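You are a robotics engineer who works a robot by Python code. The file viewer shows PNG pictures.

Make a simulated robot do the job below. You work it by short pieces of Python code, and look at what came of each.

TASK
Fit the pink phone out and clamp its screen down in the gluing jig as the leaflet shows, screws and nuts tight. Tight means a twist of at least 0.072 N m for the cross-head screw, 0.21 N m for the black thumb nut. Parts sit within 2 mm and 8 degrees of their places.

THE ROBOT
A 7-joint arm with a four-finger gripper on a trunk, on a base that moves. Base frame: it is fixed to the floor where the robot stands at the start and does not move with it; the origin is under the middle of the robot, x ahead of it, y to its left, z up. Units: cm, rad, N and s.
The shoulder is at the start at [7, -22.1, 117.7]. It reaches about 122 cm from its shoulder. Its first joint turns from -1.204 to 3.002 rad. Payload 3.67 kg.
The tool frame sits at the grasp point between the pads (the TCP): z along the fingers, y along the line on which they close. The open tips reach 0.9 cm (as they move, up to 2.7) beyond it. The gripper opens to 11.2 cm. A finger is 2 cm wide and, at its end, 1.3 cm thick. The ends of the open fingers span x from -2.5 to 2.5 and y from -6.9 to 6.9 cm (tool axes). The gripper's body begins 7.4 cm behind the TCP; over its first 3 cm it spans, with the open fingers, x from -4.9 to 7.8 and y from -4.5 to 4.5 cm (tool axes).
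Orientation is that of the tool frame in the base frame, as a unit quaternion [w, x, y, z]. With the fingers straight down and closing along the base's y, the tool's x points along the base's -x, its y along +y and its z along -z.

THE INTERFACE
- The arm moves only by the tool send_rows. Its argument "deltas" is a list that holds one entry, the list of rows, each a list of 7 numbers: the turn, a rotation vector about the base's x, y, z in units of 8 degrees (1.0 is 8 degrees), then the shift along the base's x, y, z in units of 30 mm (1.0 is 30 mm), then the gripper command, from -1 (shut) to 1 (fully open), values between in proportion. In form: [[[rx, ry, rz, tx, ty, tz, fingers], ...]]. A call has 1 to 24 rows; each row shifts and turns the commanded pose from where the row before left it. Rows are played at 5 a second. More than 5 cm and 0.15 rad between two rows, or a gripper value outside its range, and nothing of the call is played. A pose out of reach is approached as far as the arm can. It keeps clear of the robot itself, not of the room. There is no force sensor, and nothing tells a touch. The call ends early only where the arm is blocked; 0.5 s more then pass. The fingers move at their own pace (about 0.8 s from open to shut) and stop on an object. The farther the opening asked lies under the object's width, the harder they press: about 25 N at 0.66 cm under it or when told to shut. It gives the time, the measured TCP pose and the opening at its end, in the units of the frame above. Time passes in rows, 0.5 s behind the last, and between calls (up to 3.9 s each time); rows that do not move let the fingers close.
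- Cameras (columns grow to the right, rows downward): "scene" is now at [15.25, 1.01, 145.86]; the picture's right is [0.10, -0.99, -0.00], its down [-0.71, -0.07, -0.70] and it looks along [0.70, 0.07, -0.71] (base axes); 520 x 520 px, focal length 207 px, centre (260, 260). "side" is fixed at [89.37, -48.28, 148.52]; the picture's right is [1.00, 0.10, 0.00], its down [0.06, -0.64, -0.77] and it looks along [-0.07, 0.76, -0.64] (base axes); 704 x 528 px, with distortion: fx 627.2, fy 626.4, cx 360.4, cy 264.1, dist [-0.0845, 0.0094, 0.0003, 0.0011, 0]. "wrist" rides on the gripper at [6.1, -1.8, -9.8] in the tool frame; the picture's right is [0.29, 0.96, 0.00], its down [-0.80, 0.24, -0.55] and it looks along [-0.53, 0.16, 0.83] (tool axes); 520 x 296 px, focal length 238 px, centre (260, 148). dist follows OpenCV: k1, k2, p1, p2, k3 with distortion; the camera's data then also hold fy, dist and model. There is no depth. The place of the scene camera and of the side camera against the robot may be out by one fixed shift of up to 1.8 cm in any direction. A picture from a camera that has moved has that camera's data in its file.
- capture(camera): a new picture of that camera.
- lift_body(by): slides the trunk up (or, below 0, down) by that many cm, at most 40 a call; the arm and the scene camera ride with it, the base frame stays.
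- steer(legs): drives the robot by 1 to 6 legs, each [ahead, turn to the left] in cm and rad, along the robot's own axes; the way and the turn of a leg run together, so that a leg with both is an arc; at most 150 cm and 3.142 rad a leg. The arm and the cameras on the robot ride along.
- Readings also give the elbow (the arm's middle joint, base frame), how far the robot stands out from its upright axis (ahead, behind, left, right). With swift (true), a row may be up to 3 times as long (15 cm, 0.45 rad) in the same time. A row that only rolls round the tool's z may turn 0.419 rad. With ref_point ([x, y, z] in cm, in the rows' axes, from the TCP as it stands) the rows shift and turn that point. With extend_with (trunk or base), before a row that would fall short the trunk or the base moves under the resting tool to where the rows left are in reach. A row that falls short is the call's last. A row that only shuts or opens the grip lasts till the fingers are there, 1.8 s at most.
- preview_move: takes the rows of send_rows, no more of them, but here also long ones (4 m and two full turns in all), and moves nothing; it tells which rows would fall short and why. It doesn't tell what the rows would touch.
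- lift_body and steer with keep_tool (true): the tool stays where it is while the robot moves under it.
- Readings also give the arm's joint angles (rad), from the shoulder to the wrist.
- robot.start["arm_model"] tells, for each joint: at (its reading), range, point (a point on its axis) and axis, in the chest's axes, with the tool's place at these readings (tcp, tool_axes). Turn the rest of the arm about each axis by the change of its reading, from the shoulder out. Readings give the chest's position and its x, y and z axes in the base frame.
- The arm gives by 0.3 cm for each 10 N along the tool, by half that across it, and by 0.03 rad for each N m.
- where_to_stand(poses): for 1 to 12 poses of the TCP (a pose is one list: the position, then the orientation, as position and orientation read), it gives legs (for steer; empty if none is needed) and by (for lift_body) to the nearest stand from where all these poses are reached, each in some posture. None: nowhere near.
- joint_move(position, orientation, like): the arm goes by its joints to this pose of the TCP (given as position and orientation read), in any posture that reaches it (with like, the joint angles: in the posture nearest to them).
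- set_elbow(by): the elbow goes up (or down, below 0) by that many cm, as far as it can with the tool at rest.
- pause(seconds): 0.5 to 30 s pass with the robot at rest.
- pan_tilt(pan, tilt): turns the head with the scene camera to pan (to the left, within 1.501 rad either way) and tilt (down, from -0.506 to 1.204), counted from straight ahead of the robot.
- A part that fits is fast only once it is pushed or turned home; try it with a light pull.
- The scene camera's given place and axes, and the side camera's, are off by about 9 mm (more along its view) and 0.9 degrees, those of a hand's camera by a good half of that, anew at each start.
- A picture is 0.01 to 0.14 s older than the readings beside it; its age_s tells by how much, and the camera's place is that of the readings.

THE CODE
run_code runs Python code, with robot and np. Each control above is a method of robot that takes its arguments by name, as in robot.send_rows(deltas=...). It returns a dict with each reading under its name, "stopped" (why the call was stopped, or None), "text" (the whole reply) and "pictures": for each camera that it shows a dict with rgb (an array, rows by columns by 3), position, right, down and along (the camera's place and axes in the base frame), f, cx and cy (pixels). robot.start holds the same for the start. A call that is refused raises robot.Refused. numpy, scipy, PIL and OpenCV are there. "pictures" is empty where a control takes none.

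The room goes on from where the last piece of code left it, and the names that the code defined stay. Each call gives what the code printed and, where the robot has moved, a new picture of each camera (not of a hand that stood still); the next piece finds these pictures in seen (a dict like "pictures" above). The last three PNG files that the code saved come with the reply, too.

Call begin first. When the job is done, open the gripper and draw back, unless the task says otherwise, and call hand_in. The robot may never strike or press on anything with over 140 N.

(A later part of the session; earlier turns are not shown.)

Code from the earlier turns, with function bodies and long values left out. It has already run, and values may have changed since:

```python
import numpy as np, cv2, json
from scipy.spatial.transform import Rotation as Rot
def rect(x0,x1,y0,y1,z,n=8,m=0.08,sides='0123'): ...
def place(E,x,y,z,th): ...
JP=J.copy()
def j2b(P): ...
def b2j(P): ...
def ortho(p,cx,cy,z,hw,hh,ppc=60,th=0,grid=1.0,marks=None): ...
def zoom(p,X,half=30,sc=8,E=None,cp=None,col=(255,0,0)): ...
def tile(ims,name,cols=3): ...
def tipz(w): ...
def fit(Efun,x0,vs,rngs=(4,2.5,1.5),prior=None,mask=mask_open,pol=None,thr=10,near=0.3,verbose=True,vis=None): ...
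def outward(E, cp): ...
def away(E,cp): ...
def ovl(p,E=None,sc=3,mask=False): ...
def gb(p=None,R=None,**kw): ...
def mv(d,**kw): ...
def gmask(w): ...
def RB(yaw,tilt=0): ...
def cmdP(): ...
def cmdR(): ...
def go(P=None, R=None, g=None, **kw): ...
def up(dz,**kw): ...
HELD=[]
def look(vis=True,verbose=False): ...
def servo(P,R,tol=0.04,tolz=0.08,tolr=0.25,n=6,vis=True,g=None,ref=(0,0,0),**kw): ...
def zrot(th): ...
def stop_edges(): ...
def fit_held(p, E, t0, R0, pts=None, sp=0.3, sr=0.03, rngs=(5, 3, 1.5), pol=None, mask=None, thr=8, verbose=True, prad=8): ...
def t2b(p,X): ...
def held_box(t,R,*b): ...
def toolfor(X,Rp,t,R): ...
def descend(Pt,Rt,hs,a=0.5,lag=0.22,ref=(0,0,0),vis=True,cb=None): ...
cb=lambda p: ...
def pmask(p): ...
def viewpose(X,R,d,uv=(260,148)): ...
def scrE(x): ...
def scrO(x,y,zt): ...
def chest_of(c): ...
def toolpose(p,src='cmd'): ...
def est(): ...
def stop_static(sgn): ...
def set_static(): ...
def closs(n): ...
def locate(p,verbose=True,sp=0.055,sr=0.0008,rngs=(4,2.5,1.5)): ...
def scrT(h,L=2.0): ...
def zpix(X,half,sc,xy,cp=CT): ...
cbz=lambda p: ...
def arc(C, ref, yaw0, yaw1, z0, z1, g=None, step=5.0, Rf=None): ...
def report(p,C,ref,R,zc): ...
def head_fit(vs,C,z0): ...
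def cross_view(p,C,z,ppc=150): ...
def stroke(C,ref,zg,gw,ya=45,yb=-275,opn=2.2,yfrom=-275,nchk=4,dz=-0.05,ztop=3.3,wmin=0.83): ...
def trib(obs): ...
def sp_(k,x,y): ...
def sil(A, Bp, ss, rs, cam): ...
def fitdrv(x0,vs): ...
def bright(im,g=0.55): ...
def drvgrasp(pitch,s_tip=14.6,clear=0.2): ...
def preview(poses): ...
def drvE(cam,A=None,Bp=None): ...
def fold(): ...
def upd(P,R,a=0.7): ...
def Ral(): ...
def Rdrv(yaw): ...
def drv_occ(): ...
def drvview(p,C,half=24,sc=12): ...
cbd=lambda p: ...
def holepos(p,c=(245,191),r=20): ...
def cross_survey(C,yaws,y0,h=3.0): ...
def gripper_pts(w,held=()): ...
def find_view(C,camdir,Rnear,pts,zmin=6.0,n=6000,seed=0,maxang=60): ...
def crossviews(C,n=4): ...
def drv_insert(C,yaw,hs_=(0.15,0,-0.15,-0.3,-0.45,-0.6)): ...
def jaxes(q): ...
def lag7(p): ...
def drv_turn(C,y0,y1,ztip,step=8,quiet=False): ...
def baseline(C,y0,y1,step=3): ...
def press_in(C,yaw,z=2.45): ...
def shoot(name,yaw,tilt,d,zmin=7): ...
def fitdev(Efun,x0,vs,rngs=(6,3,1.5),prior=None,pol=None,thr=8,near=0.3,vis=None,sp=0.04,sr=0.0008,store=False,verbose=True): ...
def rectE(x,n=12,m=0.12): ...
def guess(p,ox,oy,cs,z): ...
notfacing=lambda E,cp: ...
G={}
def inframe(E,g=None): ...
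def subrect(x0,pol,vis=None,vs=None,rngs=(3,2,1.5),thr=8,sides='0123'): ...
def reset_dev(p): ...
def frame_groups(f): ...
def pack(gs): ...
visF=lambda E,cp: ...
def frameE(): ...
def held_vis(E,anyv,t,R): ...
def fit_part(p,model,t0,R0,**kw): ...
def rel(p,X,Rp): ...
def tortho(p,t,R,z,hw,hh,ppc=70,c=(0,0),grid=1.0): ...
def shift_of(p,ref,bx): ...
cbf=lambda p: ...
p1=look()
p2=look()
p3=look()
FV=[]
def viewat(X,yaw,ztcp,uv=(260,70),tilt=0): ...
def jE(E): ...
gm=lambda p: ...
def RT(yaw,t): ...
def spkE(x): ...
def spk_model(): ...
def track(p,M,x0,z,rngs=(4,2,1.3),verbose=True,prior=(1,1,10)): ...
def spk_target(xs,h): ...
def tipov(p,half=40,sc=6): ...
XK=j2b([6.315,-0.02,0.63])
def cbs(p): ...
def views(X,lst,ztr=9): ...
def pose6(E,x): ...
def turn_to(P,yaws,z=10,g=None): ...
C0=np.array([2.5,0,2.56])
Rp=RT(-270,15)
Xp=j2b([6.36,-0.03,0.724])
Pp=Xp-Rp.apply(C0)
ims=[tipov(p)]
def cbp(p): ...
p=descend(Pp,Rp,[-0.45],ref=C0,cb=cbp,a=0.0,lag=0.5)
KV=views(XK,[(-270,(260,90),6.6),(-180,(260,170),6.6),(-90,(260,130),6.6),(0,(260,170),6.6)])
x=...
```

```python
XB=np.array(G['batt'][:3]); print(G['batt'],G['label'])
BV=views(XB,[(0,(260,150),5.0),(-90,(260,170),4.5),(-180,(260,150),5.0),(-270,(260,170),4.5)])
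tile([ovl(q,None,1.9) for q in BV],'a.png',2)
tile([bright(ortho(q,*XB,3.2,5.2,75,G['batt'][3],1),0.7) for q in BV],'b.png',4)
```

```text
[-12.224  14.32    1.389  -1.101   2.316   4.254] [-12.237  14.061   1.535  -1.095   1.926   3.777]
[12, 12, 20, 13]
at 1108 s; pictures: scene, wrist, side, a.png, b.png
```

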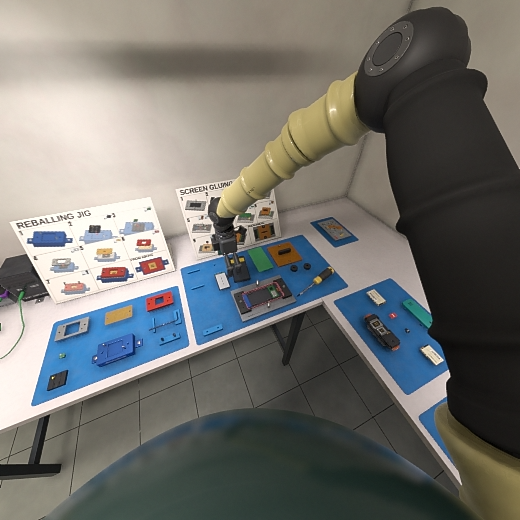

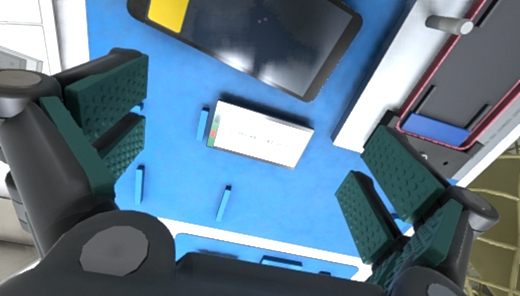

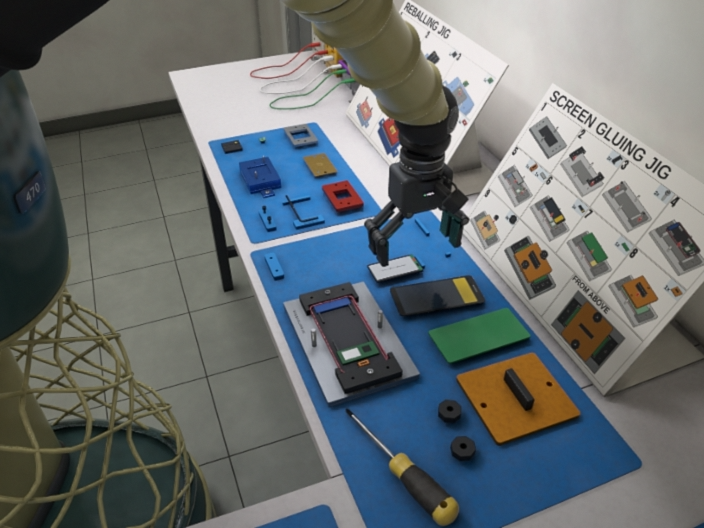

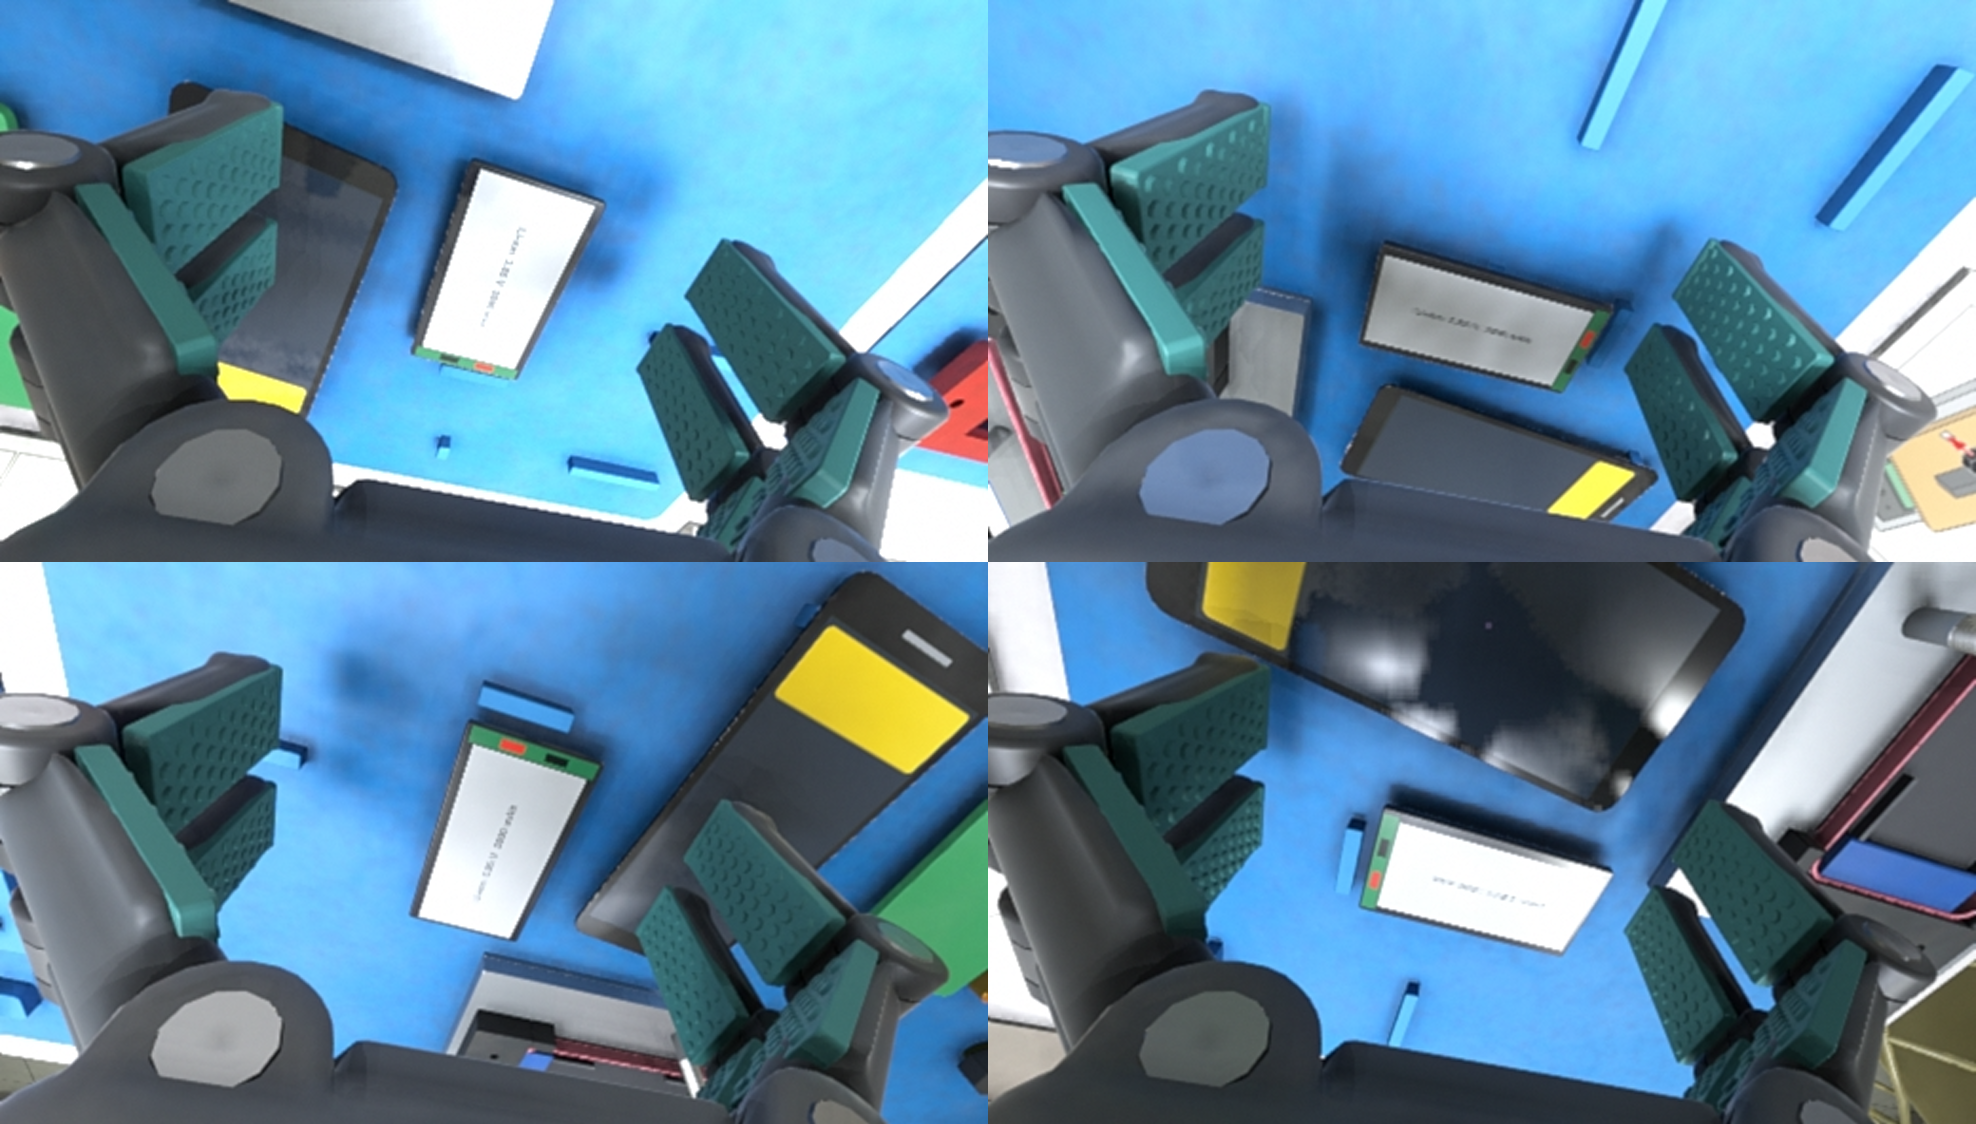

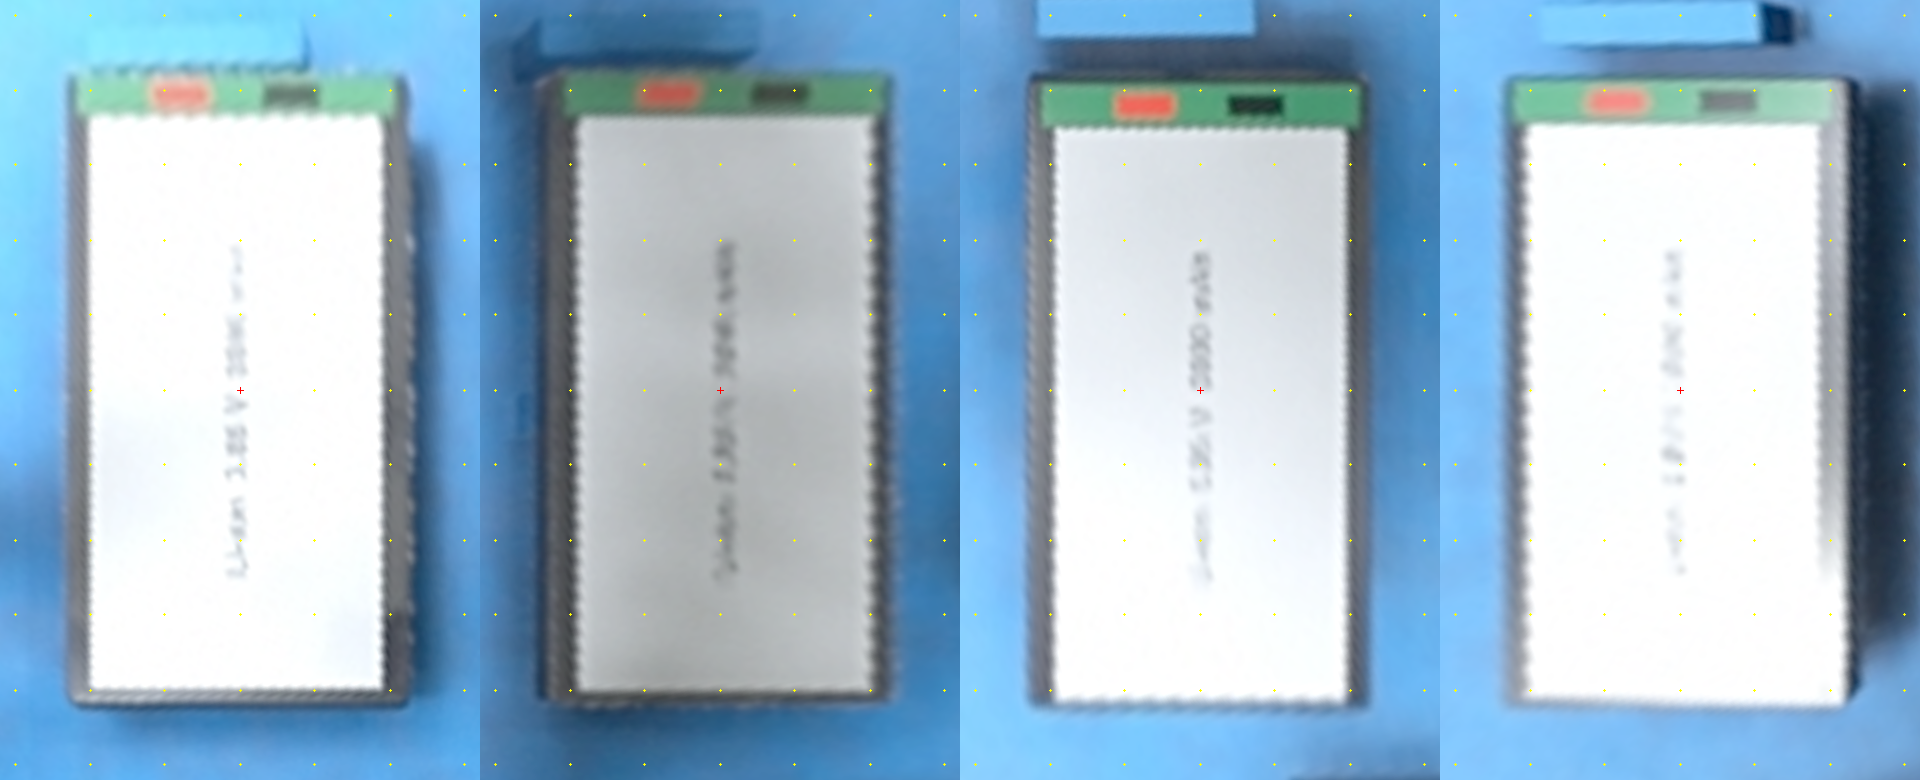

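```python
lb=fitdev(lambda x:rectE(x,12,0.12),G['label'],BV,rngs=(3,2,1.5),pol=[-.6,-.5,-.6],store=True); print('label',lb)
def battE(x): # centre offsets in label frame, hx, hy, ztop
    return place(rect(x[0]-x[2],x[0]+x[2],x[1]-x[3],x[1]+x[3],x[4],12,0.1),lb[0],lb[1],0,lb[3])
ot=fit(battE,[0,0.26,2.28,4.18,1.5],BV,rngs=(3,2,1.5),mask=gm,pol=[-.2,.4,.9],vis=lambda E,cp:outward(E,cp)<0.3,prior=[1,1,1,1,0.02]); print(ot)
ob=fit(lambda x:battE(np.r_[ot[:4],x[0]]),[1.1],BV,rngs=(3,2,1.5),mask=gm,pol=[-.2,.4,.9],vis=lambda E,cp:outward(E,cp)>3); print(ob)
ims=[]
for q in BV:
    E=np.vstack([battE(ot)[0],battE(np.r_[ot[:4],ob])[0]])
    for c in ([2.28,4.4],[-2.28,-3.9]):
        X=place((np.array([[c[0],c[1],1.4]]),np.zeros((1,3))),lb[0],lb[1],0,lb[3])[0][0]; ims.append(bright(zoom(q,X,24,10,E)))
tile(ims,'a.png',4)
```

```text
fit [-12.248  14.076   1.505  -1.078   1.931   3.787] n [48, 48, 48, 46] med px 0.06
label [-12.248  14.076   1.505  -1.078   1.931   3.787]
fit [0.01  0.252 2.247 4.227 1.491] n [24, 27, 24, 36] med px 0.20
[0.01  0.252 2.247 4.227 1.491]
fit [1.093] n [12, 12, 0, 0] med px 0.24
[1.093]
at 1108 s; pictures: a.png
```

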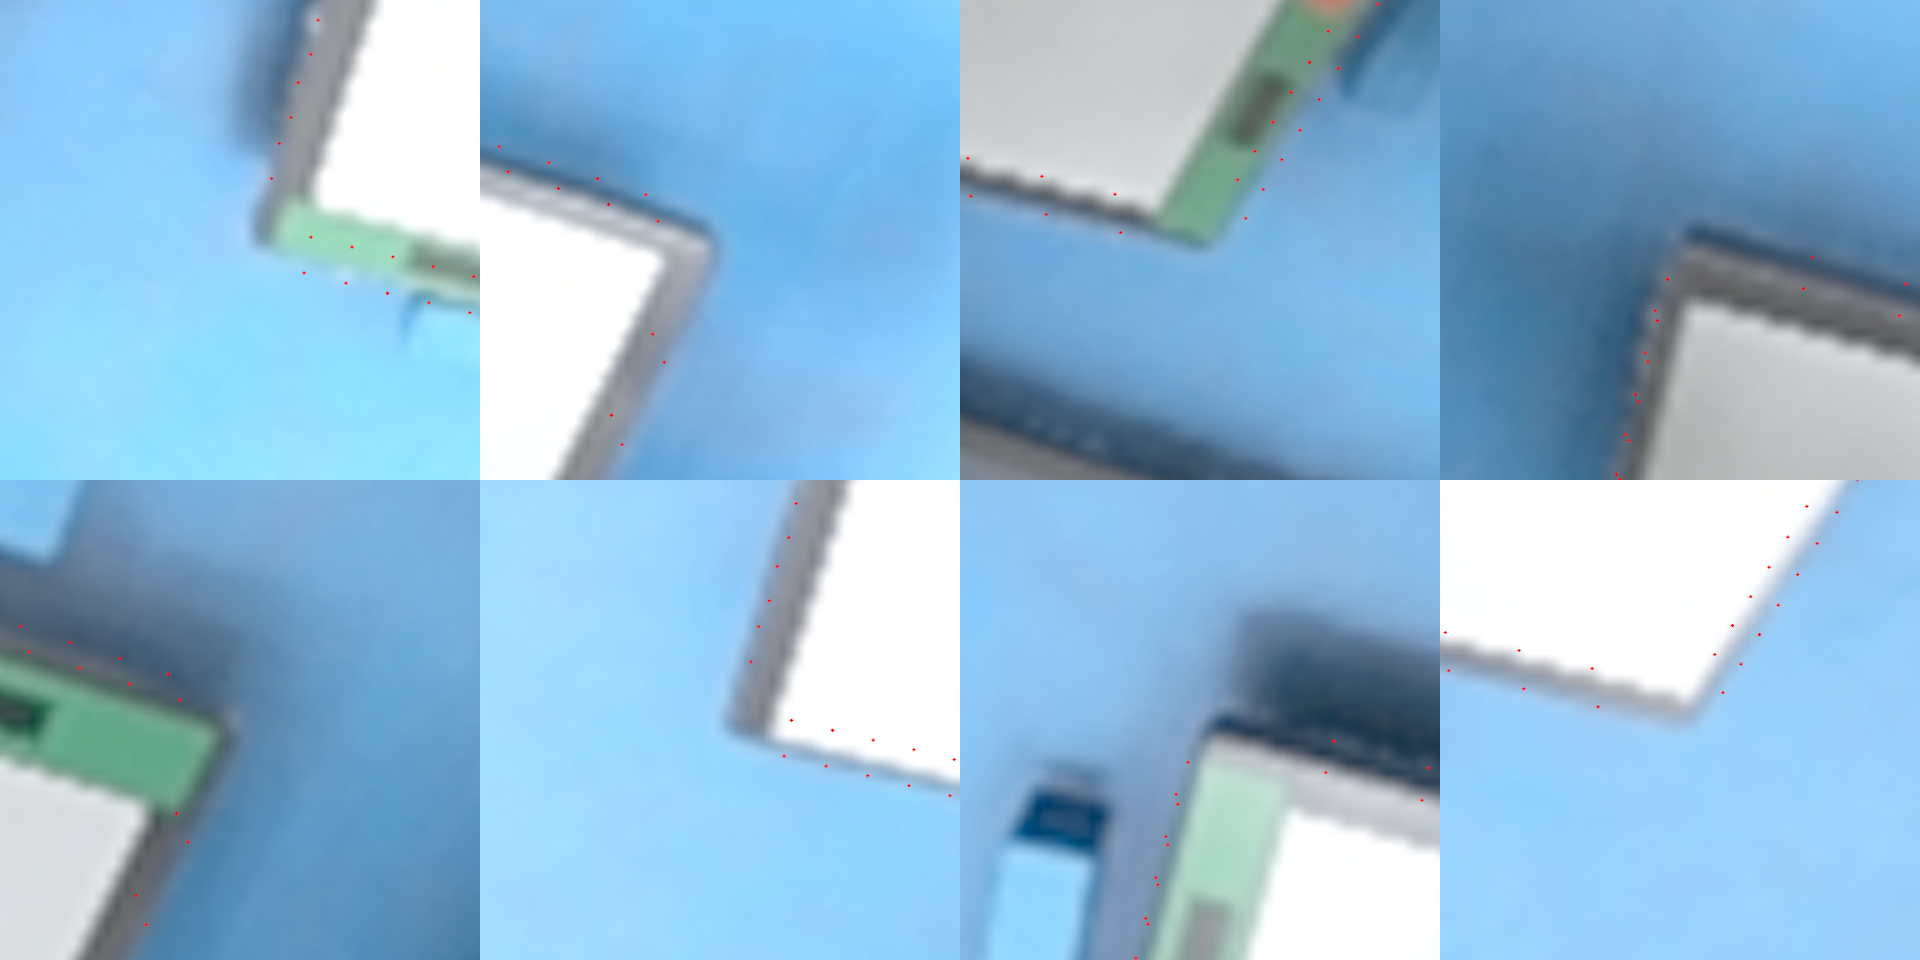

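```python
BM=pack([(rect(-1.931,1.931,-4.039,3.535,0.012,14,0.08),[-.6,-.5,-.6],'any')])
cb_=place((np.array([[0,0.252,0.]]),np.zeros((1,3))),lb[0],lb[1],0,lb[3])[0][0]
G['batt']=np.array([cb_[0],cb_[1],1.49,lb[3],2.25,4.225]); print(G['batt'])
def pick_align(M,g,R,zt,off=(0,0),hs=(1.5,0.5,0.0),tol=0.04,n=4):
    # tool over the part: off = TCP in the part's frame
    xs=g[[0,1,3]].copy(); tgt=lambda xs,h:np.r_[xs[:2],zt+h]+zrot(xs[2]).apply([off[0],off[1],0])
    for h in hs:
        P=tgt(g[[0,1,3]],h); go(P,R,v=1.0)
        for i in range(n):
            p=look(); xs=track(p,M,xs,g[2],verbose=False); e=p['P']-tgt(xs,h); er=(p['R']*R.inv()).as_rotvec(); er[2]-=np.radians(xs[2]-g[3])
            ok=np.linalg.norm(e[:2])<tol*(1 if h==hs[-1] else 2.5) and abs(e[2])<(0.045 if h==hs[-1] else 0.12) and np.abs(er).max()<0.005
            if ok or i==n-1: break
            upd(P+e,Rot.from_rotvec(er)*R,0.75); go(P,R,v=1.0)
        print('h',h,i,ok,'e',e,'er',np.degrees(er),'xs',xs,'n',len(p['used']))
    return p,xs
Rb_=RB(-90+G['batt'][3]); ZT=1.49-0.22+tipz(8.45)-0.06; print(ZT)
turn_to(G['batt'],[-180],z=9,g=9.4); go(np.r_[G['batt'][:2],9],Rb_); p=look(); upd(p['P'],p['R'])
p,xs=pick_align(BM,G['batt'],Rb_,ZT,n=6)
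tile([ovl(p,place(BM[0],xs[0],xs[1],1.49,xs[2])[0],3)],'a.png',1)
```

```text
[-12.243  14.327   1.49   -1.078   2.25    4.225]
3.154503287916472
h 1.5 0 True e [-0.006  0.064 -0.016] er [-0.059 -0.136  0.043] xs [-12.236  14.375  -1.162] n 26
h 0.5 0 True e [0.024 0.078 0.026] er [-0.027 -0.041  0.055] xs [-12.229  14.35   -1.142] n 19
h 0.0 4 True e [-0.003 -0.019 -0.039] er [-0.111 -0.181  0.119] xs [-12.265  14.338  -0.974] n 17
at 1119 s; pictures: scene, wrist, side, a.png
```

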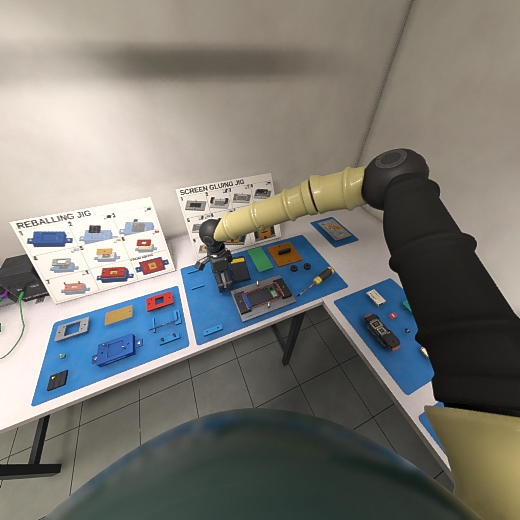

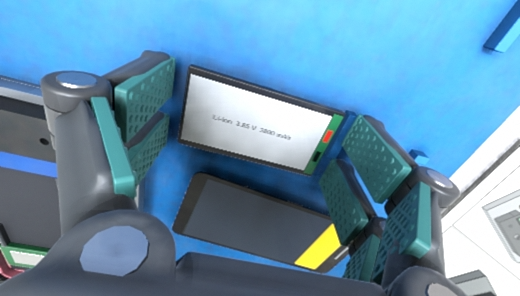

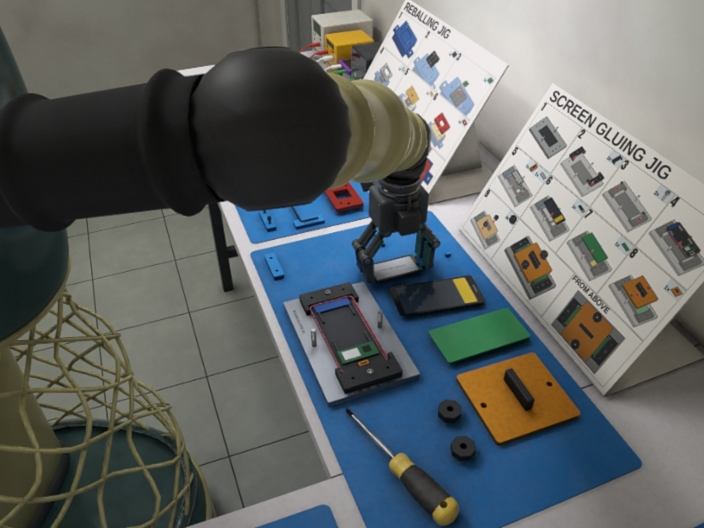

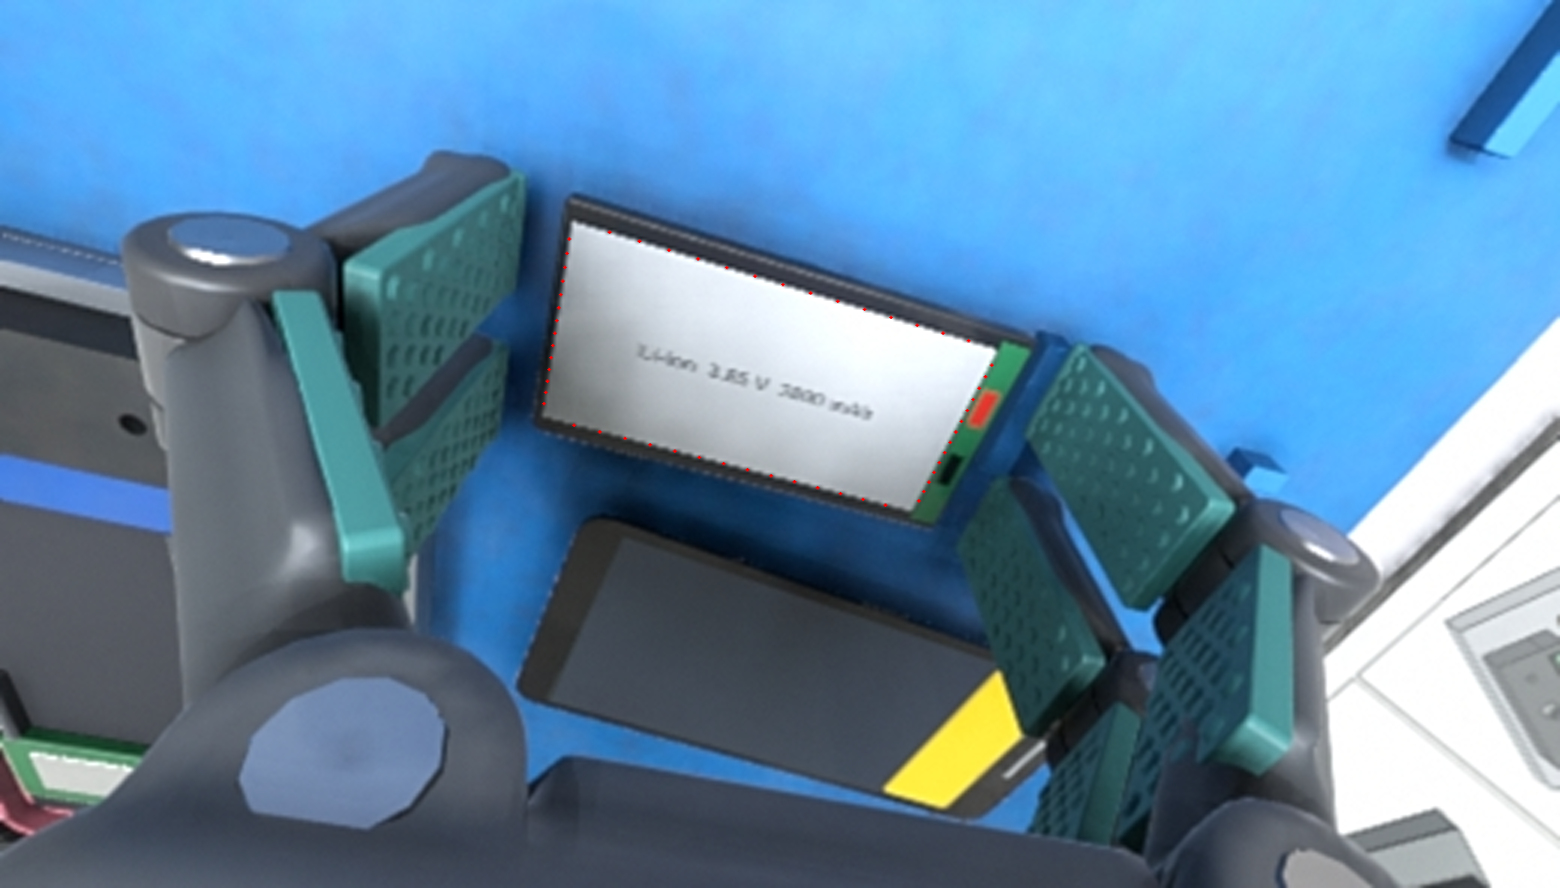

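```python
ims=[]
ht0,hR0=rel(p,[xs[0],xs[1],1.49],zrot(xs[2])); print(ht0,hR0.as_euler('xyz',degrees=True))
go(g=8.05,hold=3); p=look(); print(p['grip'],p['P']); ims.append(ovl(p,None,1.9))
t1,R1=fit_part(p,BM,ht0,hR0,sp=0.1,sr=0.02)
up(0.5,v=0.4); p=look(); print(p['grip'],p['P']); ims.append(ovl(p,None,1.9))
t2,R2=fit_part(p,BM,ht0,hR0,sp=0.1,sr=0.02)
tile(ims,'a.png',2)
```

```text
[0.002 0.022 1.625] [-179.892   -0.183 -179.881]
8.44 [-12.204  14.373   3.144]
held t [-0.     0.007  1.705] dt [-0.002 -0.015  0.08 ] dr [-0.064  0.029  0.069] n 56 0 med 0.03
8.44 [-12.225  14.301   3.674]
held t [0.    0.007 1.706] dt [-0.002 -0.015  0.081] dr [-0.074  0.017  0.053] n 56 0 med 0.03
at 1121 s; pictures: scene, wrist, side, a.png
```

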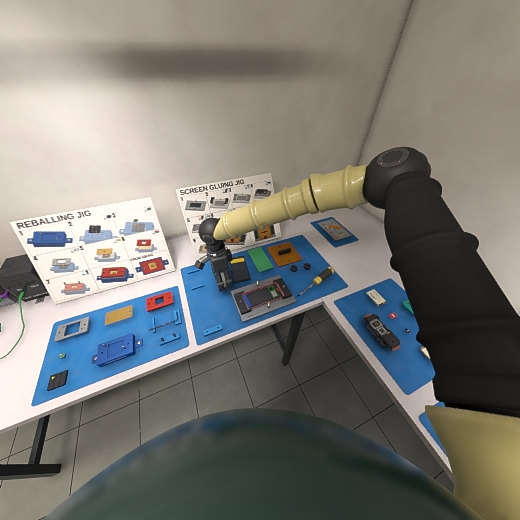

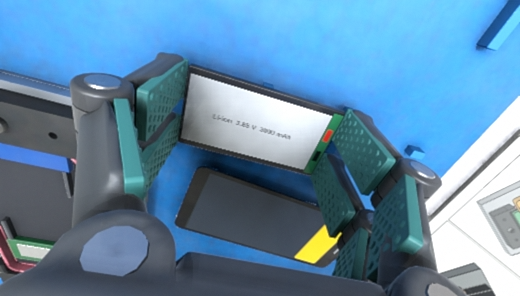

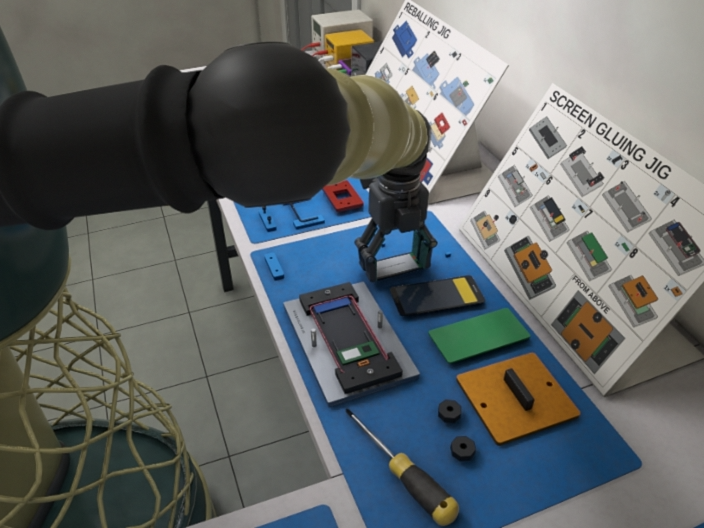

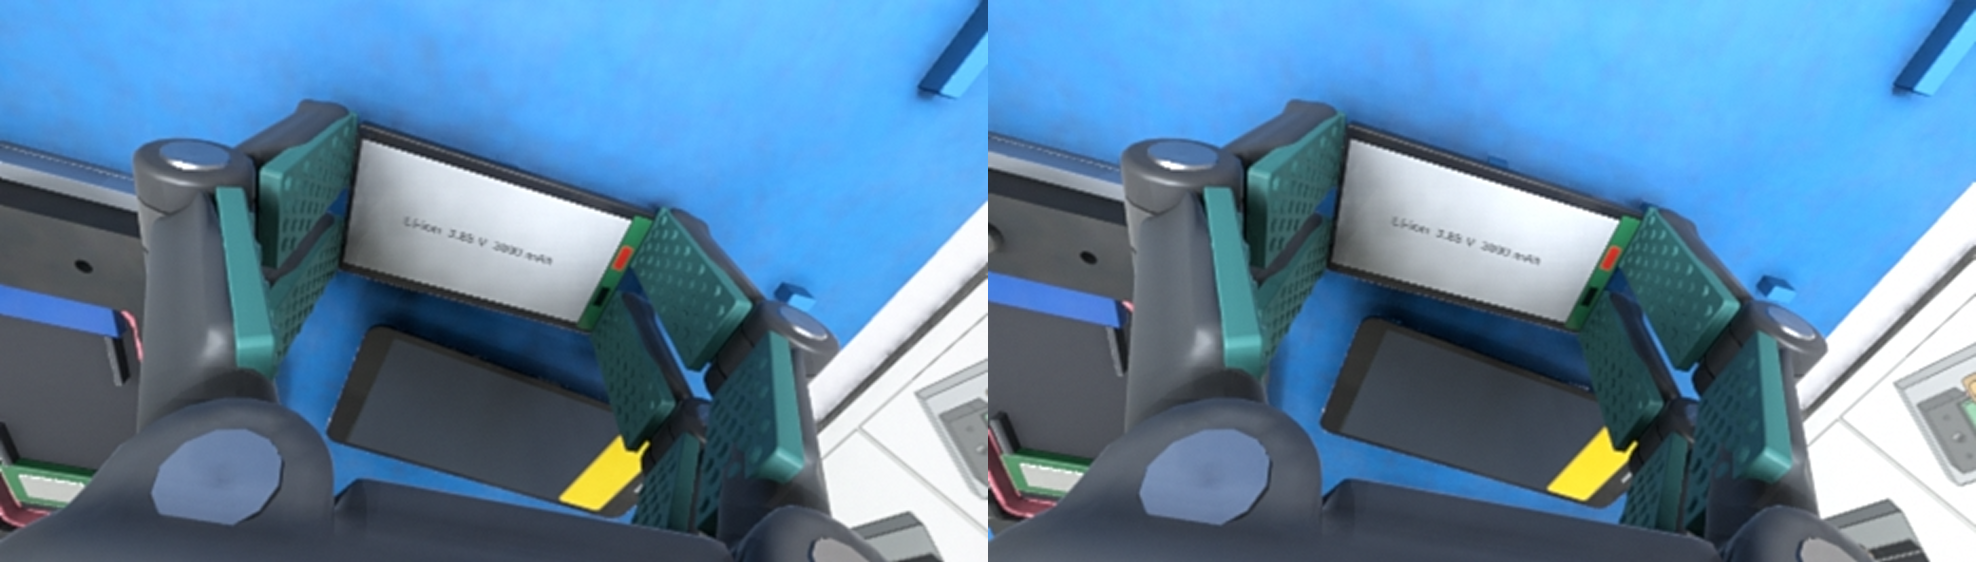

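```python
ht,hR=t2,R2; pref=p
AV=FV+KV+[p2,p3]
pc=fit(lambda x:jE(rect(x[0],x[1],x[2],x[3],0.745,8,0.15)),[2.92,5.39,-2.8,2.78],AV,rngs=(2.5,1.5),mask=gm,pol=[0.3,-0.9,-0.1],vis=away);print('pcb',pc)
bl=fit(lambda x:jE(rect(-6.9,x[0],x[1],x[2],0.745,8,0.15,'012')),[-5.68,-2.8,2.78],AV+[p1],rngs=(2.5,1.5),mask=gm,pol=[0,-0.2,-0.95],vis=away);print('blue',bl)
ims=[]
for q in (FV[3],FV[1],FV[2],FV[0]): ims.append(bright(ortho(q,*j2b([1.8,0,0.62]),1.8,3.2,130,JP[3],0.5)))
tile(ims,'a.png',4)
```

```text
fit [ 2.946  5.422 -2.826  2.79 ] n [16, 23, 24, 24, 16, 16, 16, 16, 24, 16, 24, 15, 24, 24] med px 0.23
pcb [ 2.946  5.422 -2.826  2.79 ]
fit [-5.711 -2.878  2.734] n [0, 0, 8, 16, 0, 0, 16, 0, 16, 0, 0, 0, 24, 24, 24] med px 0.09
blue [-5.711 -2.878  2.734]
at 1121 s; pictures: a.png
```

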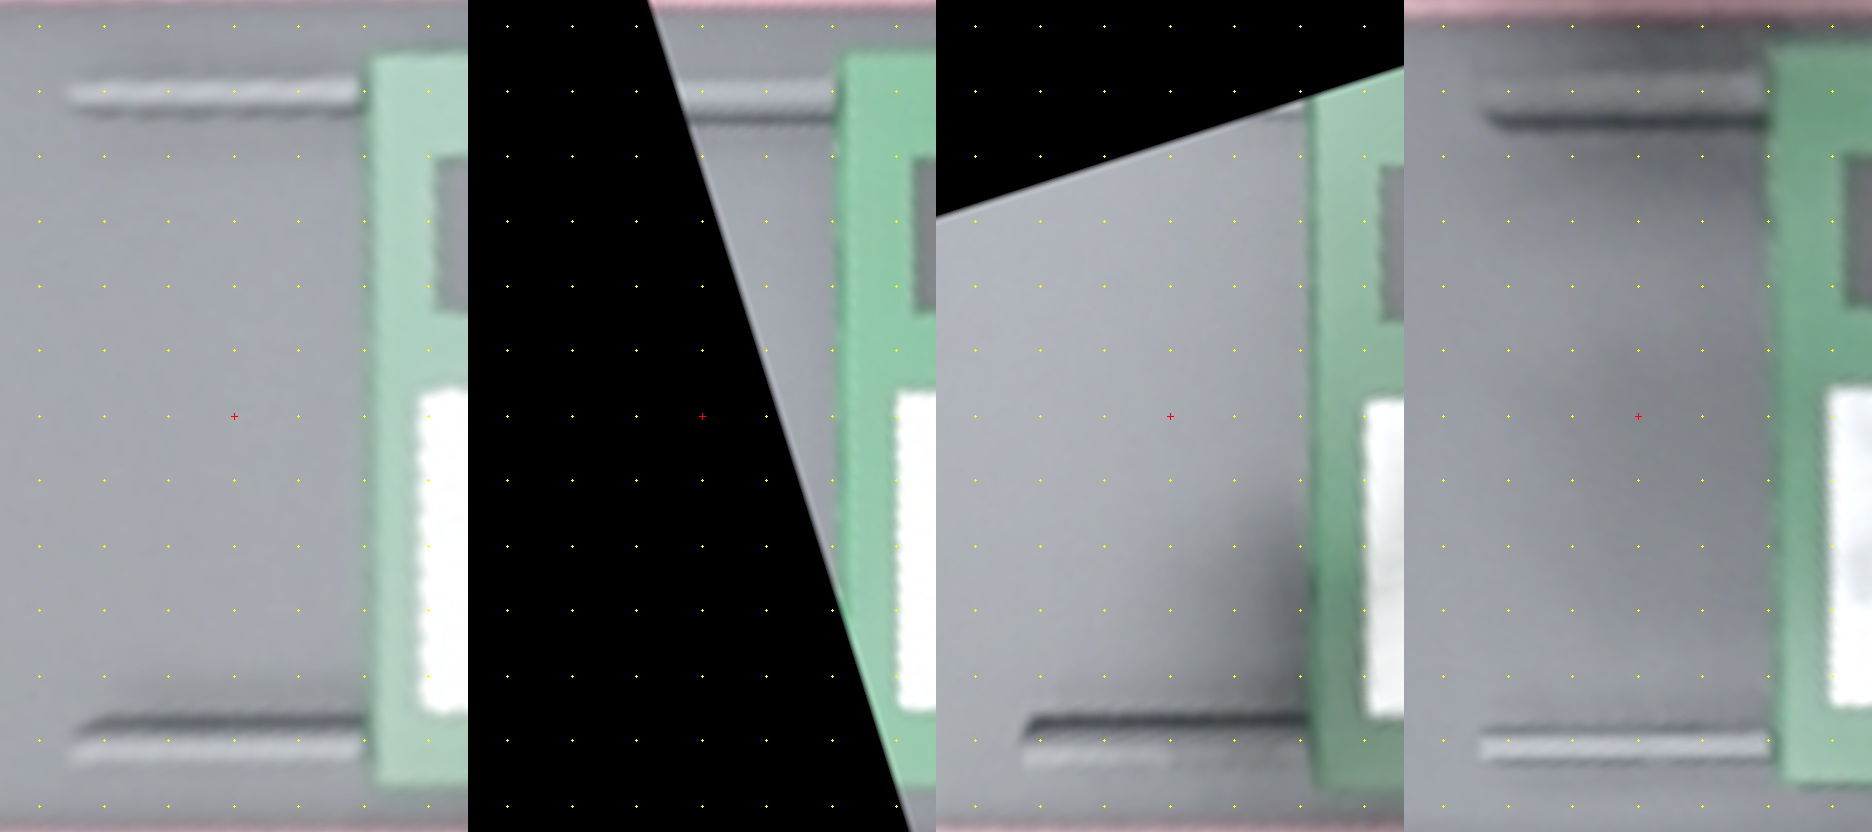

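```python
HELD[:]=[held_box(ht,hR,-2.3,2.3,-4.3,4.3,-0.42,0.03)]
XB2=j2b([-1.39,-0.045,0.73]); Pt,Rt=toolfor(XB2,zrot(JP[3]+0.25-90),ht,hR); print(Pt,(Rt*RB(-180).inv()).as_rotvec(degrees=True))
go(np.r_[cmdP()[:2],9.5],v=1.2); go(np.r_[Pt[:2],9.5],Rt,v=1.5,w=0.08); p=look(); upd(p['P'],p['R'])
t2,R2=fit_part(p,BM,ht,hR,sp=0.1,sr=0.02)
p=servo(Pt+[0,0,1.4],Rt,tol=0.06,n=5,ref=ht,v=1.0)
tile([ovl(p,p['used'],3)],'a.png',1)
```

```text
[-1.791  1.148  3.923] [-0.2    0.182  0.14 ]
held t [-0.001  0.01   1.711] dt [-0.002  0.003  0.005] dr [ 0.024  0.021 -0.022] n 56 0 med 0.04
servo 2 OK P [-1.76   1.184  5.315] e [ 0.033  0.043 -0.009] er [ 0.235 -0.059 -0.247] n 46 grip 8.44
at 1129 s; pictures: scene, wrist, side, a.png
```

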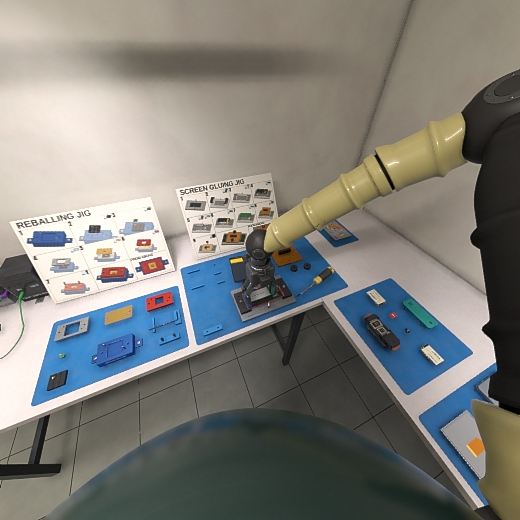

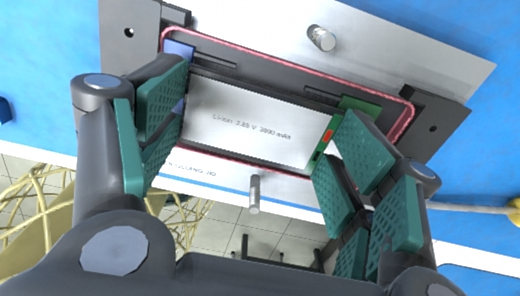

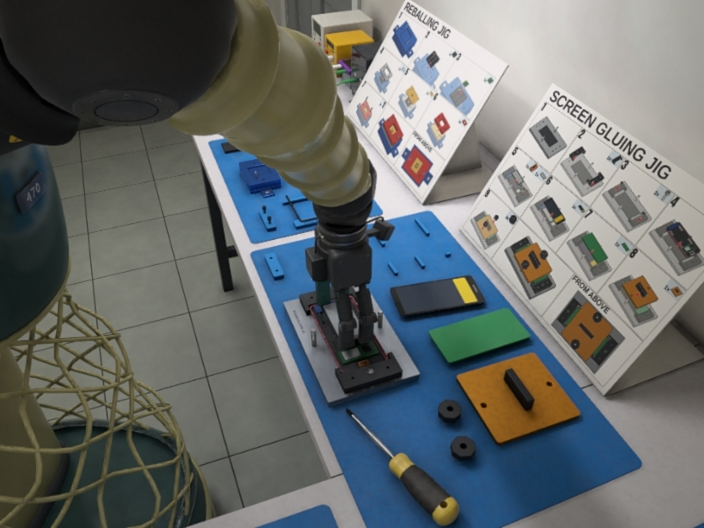

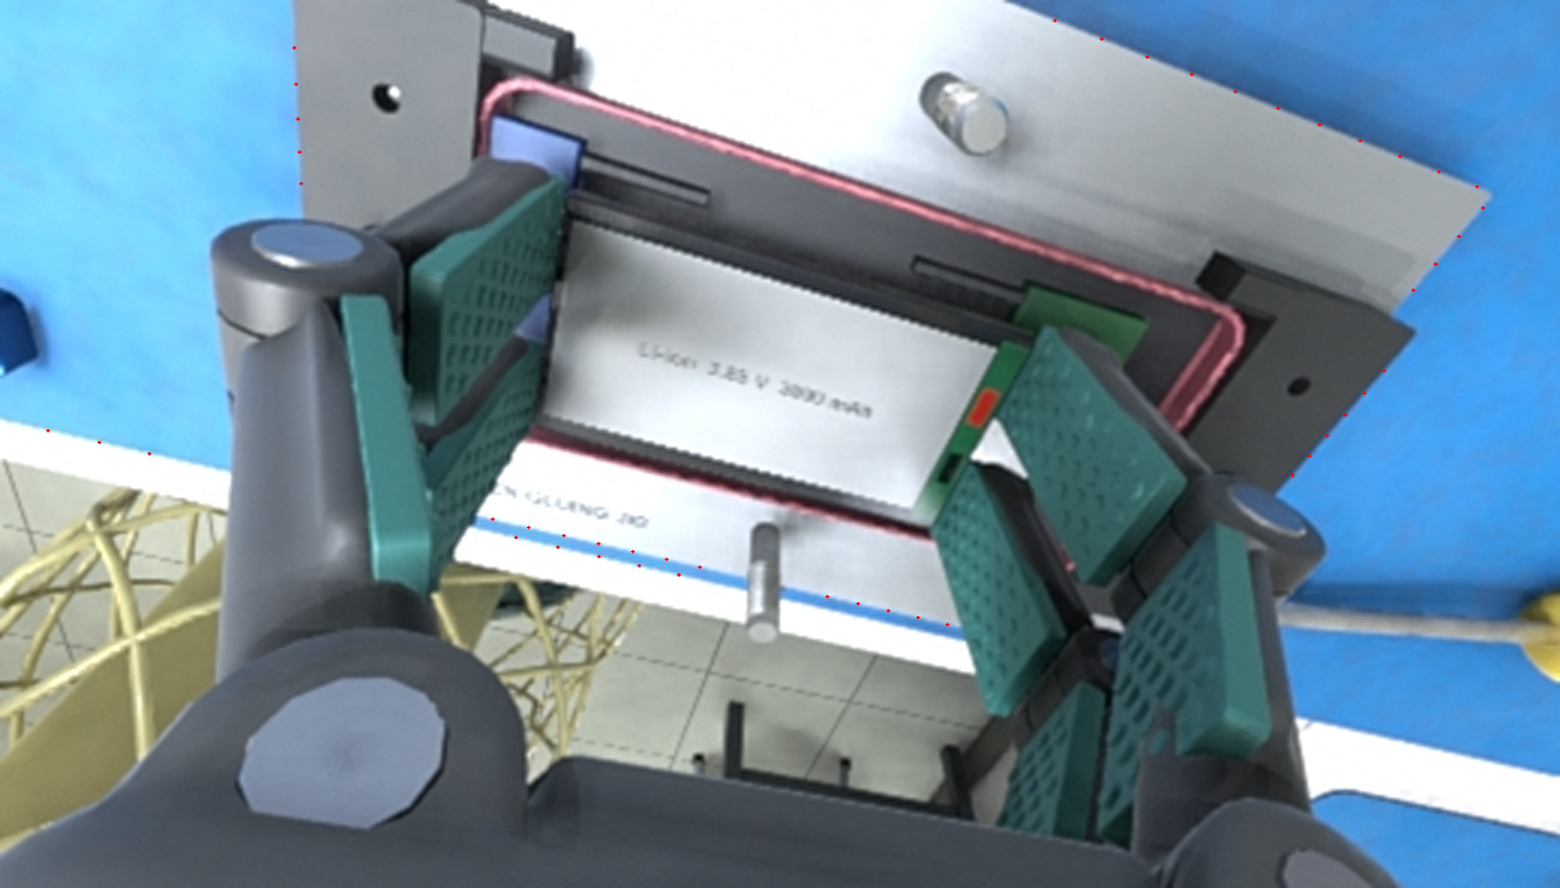

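```python
ims=[]
def cbb(p):
    t,R=fit_part(p,BM,ht,hR,sp=0.1,sr=0.02,verbose=False); X=b2j(t2b(p,t)); print('    top in jig',X,'rpy',(zrot(90-JP[3])*p['R']*R).as_rotvec(degrees=True),'dt',t-ht,'dr',(R*hR.inv()).as_rotvec(degrees=True)); ims.append(ovl(p,None,1.9))
p=servo(Pt+[0,0,0.6],Rt,tol=0.025,tolz=0.06,tolr=0.2,n=8,ref=ht,v=0.6); cbb(p)
p=descend(Pt,Rt,[0.45,0.33,0.23,0.13,0.03],ref=ht,cb=cbb,a=0.5,lag=0.1)
tile([ims[0],ims[-1]],'a.png',2)
```

```text
servo 7 no P [-1.838  1.161  4.589] e [-0.036 -0.003  0.066] er [-0.546 -0.368 -0.172] n 44 grip 8.44
    top in jig [-1.421 -0.051  1.389] rpy [ 0.283 -0.492  0.094] dt [-0.002  0.004  0.008] dr [ 0.086  0.053 -0.016]
h 0.45 e [-0.     0.009  0.053] er [-0.511 -0.306 -0.179] n 46 g 8.44
    top in jig [-1.385 -0.039  1.226] rpy [ 0.204 -0.451  0.079] dt [-0.002  0.005  0.008] dr [ 0.103  0.059 -0.01 ]
h 0.33 e [ 0.004 -0.051  0.042] er [-0.568 -0.309 -0.196] n 45 g 8.44
    top in jig [-1.38  -0.098  1.095] rpy [ 0.204 -0.535  0.061] dt [-0.002  0.006  0.007] dr [ 0.107  0.033 -0.007]
h 0.23 e [-0.044 -0.014  0.089] er [-0.406 -0.235 -0.123] n 45 g 8.44
    top in jig [-1.428 -0.062  1.041] rpy [ 0.129 -0.374  0.14 ] dt [-0.003  0.006  0.008] dr [ 0.107  0.033 -0.014]
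h 0.13 e [-0.036 -0.024  0.173] er [ 0.    -0.16  -0.108] n 44 g 8.44
    top in jig [-1.42  -0.071  1.025] rpy [0.049 0.041 0.152] dt [-0.002  0.006  0.007] dr [ 0.111  0.041 -0.01 ]
lag
at 1136 s; pictures: scene, wrist, side, a.png
```

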